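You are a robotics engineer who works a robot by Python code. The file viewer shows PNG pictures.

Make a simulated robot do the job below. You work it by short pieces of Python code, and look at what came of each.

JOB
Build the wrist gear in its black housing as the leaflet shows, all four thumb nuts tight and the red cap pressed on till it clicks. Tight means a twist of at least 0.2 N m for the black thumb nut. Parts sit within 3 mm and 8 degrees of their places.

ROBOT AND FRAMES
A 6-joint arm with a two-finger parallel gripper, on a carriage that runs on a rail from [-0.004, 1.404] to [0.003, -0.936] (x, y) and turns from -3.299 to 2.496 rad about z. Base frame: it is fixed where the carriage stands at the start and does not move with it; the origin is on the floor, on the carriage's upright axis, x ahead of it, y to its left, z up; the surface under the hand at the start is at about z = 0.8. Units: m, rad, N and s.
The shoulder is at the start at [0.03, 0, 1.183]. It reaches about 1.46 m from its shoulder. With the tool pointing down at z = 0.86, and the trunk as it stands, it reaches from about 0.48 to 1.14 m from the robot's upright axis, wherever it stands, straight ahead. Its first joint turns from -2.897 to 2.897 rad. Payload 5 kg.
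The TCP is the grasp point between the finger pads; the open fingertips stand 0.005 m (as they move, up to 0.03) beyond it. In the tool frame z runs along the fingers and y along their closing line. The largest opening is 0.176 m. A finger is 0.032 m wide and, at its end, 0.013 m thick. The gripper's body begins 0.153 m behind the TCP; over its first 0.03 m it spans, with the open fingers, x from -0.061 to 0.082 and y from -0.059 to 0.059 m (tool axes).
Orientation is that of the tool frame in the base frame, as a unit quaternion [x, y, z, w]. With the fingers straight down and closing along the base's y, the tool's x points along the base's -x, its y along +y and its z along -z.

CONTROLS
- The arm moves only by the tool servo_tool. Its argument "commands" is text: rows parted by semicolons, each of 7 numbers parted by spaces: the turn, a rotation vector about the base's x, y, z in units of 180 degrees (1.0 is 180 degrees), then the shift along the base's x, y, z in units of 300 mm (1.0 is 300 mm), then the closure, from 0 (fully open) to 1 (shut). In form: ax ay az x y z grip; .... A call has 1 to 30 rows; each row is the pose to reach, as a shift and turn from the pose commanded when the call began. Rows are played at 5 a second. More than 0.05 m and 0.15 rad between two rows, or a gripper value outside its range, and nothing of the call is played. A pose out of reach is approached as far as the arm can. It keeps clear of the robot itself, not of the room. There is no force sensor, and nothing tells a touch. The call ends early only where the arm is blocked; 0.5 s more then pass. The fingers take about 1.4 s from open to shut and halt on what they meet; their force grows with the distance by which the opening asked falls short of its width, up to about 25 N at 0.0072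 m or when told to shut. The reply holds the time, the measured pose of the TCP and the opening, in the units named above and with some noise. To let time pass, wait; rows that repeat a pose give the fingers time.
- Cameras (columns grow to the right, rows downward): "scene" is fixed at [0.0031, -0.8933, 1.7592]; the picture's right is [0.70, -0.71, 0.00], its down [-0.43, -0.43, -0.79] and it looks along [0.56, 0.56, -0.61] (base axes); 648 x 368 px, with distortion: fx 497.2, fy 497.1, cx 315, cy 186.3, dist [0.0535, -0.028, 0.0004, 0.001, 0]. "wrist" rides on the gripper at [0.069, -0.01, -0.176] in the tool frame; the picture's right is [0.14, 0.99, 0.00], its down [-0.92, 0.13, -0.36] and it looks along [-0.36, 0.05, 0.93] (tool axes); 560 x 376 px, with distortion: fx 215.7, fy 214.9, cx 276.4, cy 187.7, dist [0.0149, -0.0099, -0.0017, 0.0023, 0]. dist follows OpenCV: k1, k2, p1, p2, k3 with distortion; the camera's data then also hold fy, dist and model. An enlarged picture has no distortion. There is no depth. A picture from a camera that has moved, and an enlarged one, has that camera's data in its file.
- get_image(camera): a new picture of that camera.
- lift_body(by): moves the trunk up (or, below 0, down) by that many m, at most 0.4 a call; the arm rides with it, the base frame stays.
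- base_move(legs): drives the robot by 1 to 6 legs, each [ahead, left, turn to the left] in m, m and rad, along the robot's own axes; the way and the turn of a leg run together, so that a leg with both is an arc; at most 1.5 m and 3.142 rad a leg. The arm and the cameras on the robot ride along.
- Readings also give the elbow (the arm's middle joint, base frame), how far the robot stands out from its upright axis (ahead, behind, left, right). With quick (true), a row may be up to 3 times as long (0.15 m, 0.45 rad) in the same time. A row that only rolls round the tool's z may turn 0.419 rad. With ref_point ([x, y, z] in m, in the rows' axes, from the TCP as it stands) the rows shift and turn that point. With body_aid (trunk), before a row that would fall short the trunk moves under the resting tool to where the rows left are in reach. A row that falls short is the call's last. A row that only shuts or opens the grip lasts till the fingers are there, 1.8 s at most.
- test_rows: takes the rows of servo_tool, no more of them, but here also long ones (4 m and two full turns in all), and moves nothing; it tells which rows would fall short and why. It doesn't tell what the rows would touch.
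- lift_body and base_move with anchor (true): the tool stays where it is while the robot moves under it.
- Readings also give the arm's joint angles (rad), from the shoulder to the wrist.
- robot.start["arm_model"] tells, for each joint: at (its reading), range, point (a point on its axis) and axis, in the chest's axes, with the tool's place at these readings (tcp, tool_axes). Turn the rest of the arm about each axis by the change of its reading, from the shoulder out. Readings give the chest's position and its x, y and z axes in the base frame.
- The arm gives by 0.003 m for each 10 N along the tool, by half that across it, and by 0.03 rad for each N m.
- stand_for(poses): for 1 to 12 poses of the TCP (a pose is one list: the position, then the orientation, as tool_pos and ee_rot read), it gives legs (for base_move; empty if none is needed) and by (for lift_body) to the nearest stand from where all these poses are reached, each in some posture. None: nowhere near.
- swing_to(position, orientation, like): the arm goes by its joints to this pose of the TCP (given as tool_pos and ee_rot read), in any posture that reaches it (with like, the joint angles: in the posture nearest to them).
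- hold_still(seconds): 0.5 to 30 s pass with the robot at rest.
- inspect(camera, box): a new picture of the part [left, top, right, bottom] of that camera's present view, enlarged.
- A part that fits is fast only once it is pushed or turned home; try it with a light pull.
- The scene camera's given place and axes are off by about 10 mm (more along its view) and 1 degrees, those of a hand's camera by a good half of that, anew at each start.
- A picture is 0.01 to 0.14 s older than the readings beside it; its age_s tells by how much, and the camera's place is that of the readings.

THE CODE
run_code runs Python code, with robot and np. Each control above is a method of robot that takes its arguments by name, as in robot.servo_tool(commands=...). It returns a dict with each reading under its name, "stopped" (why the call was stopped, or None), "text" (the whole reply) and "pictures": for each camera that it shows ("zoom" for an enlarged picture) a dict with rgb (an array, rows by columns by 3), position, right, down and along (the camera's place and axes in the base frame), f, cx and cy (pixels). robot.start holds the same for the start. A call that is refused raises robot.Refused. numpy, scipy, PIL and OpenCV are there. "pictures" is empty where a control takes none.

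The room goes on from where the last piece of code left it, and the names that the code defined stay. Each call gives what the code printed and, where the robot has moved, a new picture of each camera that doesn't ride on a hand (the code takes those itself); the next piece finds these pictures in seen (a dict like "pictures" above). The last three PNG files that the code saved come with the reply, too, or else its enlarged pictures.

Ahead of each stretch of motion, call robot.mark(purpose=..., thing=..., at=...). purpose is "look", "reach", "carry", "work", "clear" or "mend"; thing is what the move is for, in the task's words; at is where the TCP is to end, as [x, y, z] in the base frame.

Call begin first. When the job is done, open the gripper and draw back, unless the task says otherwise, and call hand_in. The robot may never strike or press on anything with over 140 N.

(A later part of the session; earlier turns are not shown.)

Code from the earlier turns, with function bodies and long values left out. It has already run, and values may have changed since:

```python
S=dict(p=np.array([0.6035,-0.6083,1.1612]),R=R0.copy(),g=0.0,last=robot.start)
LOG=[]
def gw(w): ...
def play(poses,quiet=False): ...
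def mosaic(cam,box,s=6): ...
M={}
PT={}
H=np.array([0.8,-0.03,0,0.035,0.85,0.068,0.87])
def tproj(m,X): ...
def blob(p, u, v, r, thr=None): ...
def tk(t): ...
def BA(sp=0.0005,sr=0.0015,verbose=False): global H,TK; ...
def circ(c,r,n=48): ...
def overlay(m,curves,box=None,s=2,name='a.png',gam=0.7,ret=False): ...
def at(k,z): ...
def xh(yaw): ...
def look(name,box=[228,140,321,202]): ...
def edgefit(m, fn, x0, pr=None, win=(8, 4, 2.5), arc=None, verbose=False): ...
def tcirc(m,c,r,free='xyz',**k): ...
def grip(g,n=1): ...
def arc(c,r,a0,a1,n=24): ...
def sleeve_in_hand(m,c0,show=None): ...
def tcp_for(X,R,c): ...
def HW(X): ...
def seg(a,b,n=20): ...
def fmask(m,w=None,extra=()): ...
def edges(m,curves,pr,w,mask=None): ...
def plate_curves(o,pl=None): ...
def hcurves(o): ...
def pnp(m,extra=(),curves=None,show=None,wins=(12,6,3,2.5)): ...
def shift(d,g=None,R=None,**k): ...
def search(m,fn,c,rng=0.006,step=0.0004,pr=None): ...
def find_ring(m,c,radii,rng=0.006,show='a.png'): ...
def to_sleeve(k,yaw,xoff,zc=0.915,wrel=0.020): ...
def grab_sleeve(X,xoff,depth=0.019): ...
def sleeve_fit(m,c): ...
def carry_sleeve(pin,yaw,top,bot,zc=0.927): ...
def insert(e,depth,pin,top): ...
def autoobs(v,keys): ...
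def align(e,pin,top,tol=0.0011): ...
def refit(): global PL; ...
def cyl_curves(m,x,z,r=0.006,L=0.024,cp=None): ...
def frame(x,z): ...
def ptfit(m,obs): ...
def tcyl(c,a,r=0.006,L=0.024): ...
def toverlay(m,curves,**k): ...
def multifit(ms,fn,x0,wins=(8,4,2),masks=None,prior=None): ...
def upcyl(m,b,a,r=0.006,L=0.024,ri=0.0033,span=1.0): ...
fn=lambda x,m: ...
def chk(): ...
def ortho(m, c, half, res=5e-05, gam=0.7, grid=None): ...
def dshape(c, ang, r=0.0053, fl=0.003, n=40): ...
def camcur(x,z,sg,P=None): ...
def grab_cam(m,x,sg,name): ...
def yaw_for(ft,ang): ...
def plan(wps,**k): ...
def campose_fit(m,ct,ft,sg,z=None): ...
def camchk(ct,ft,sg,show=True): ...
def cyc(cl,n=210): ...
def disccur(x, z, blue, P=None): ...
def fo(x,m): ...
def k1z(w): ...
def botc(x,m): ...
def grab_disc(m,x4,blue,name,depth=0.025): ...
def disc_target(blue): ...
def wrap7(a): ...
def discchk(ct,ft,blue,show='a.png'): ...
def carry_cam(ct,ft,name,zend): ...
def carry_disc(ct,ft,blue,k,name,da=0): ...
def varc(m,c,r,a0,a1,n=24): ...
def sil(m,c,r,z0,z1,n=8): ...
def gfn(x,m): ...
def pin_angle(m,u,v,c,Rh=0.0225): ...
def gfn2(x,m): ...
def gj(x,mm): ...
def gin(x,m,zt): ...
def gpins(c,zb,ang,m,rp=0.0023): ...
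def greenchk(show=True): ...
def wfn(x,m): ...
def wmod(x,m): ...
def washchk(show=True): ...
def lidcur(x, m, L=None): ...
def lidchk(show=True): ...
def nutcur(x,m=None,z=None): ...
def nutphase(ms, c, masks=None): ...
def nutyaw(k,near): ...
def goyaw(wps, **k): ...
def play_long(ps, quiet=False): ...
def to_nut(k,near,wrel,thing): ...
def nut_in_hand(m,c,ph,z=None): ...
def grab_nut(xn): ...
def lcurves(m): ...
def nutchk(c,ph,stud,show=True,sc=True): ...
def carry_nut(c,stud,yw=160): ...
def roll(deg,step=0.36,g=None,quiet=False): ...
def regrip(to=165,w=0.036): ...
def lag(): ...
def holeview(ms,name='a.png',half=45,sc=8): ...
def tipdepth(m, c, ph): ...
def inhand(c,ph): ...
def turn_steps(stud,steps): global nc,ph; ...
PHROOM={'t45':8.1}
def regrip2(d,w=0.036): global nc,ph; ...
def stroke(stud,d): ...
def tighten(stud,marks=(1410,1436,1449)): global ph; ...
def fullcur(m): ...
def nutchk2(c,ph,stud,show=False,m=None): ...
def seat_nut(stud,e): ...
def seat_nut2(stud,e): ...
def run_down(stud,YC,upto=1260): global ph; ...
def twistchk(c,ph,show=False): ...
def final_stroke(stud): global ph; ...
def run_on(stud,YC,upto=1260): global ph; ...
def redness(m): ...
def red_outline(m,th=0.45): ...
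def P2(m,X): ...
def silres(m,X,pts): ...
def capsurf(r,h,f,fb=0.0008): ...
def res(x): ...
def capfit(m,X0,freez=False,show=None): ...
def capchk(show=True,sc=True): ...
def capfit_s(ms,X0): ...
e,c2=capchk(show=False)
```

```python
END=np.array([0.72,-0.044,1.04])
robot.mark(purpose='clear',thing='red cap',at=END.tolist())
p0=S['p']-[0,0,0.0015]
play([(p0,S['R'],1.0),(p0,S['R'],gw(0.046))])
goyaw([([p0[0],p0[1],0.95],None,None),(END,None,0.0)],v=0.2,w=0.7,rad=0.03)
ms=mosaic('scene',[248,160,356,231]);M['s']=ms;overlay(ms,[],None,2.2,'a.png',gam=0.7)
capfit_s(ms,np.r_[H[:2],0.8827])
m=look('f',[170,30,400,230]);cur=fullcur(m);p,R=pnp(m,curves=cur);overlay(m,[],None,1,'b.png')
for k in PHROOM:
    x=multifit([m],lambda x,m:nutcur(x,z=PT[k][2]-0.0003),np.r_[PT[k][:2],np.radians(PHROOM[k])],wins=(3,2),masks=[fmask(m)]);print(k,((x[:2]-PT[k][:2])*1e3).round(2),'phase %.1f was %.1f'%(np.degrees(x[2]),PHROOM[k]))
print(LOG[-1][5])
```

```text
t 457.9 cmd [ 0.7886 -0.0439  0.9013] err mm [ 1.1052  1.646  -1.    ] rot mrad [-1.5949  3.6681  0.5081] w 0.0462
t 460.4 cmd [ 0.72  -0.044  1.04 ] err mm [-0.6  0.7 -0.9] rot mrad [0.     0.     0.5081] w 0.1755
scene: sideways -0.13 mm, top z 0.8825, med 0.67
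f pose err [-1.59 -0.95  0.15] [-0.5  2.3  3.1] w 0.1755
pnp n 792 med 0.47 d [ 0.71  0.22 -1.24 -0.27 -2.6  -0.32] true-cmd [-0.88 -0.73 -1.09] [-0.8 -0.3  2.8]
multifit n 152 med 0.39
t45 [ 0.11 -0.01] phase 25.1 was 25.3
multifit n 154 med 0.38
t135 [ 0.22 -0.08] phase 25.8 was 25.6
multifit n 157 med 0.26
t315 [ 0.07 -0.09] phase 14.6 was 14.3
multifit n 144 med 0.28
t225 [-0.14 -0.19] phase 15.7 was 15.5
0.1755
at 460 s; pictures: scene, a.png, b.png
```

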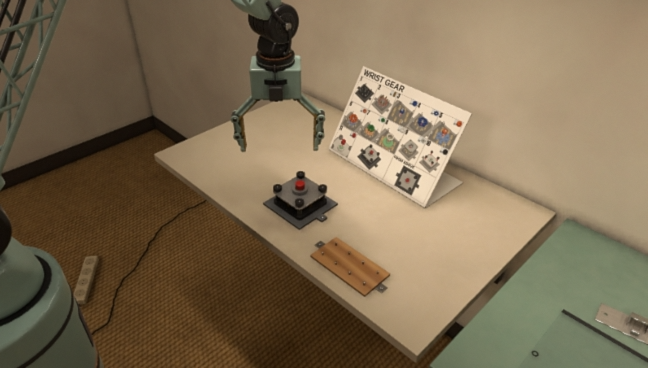

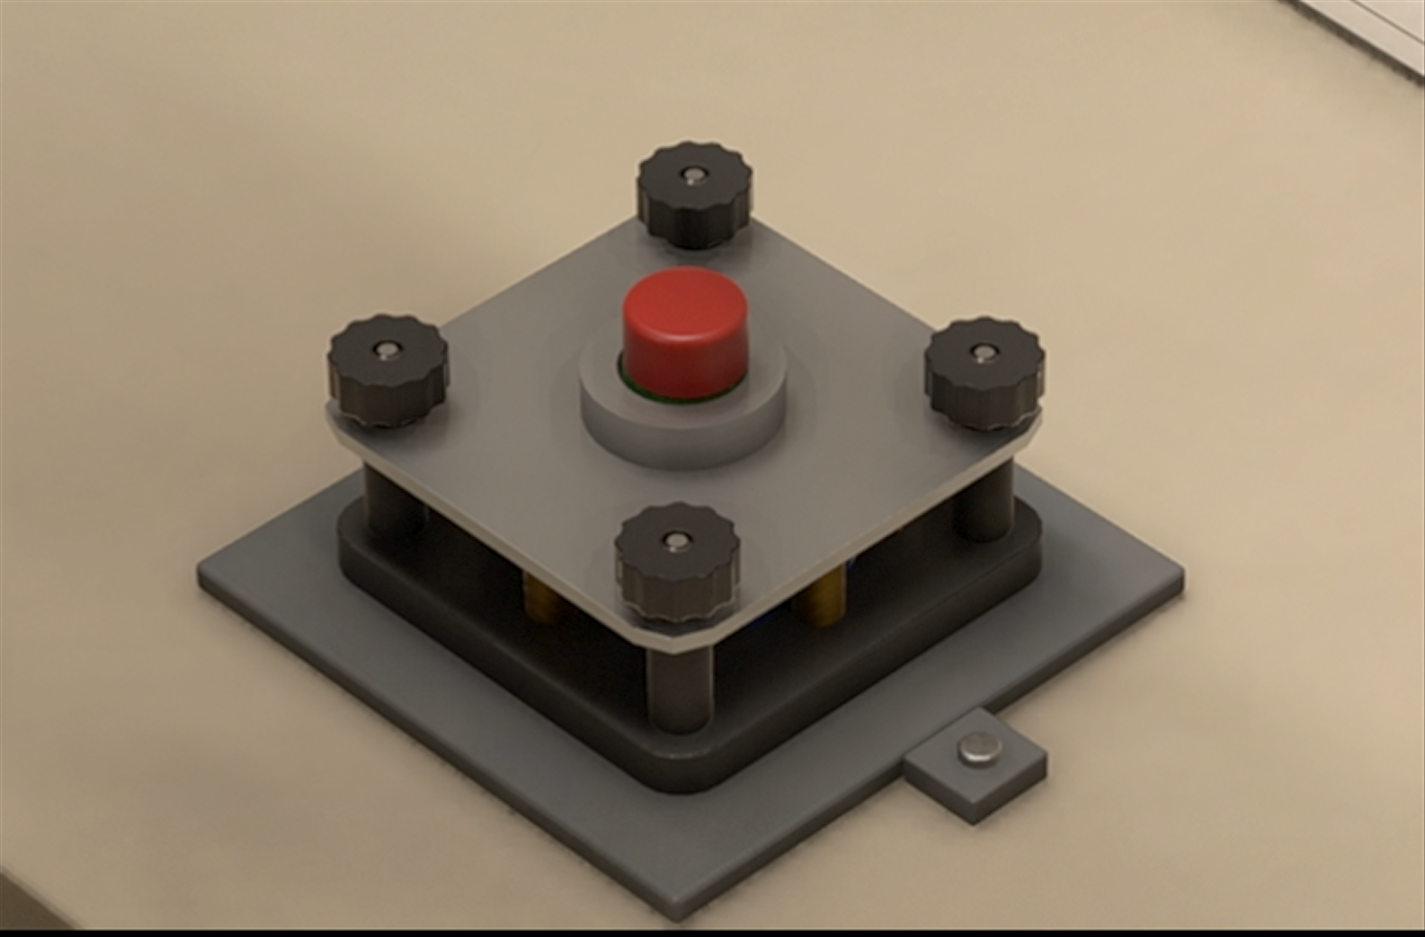

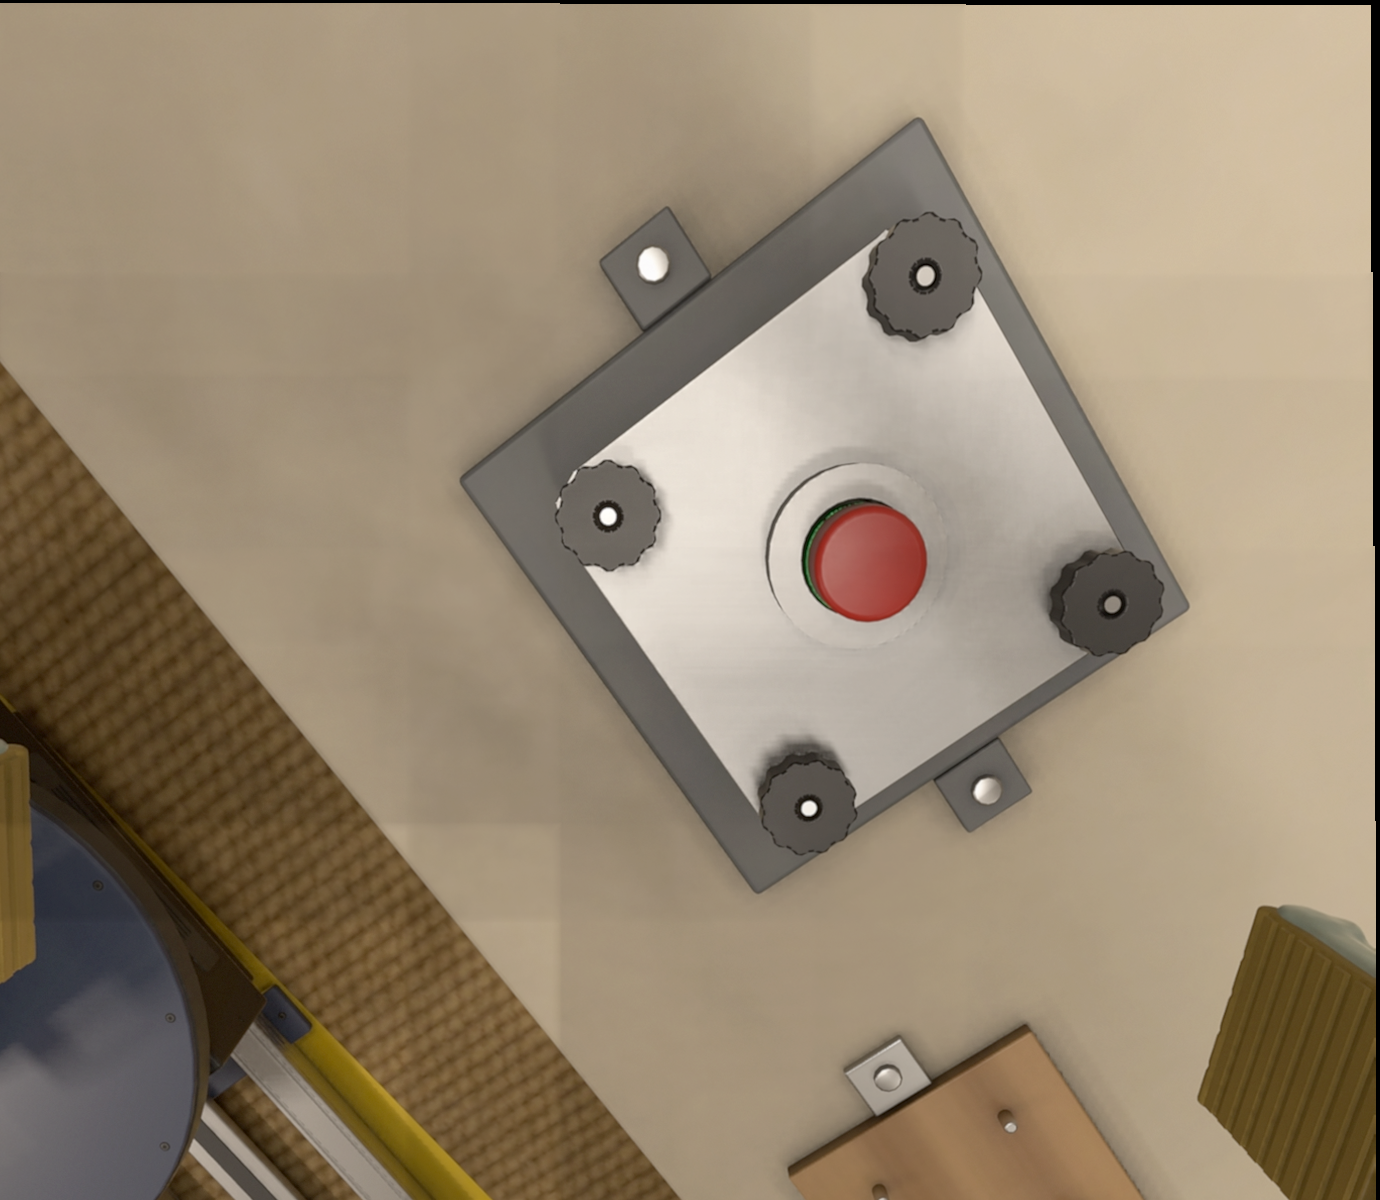

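Request:
hand_in()

```text
Handed in.
```

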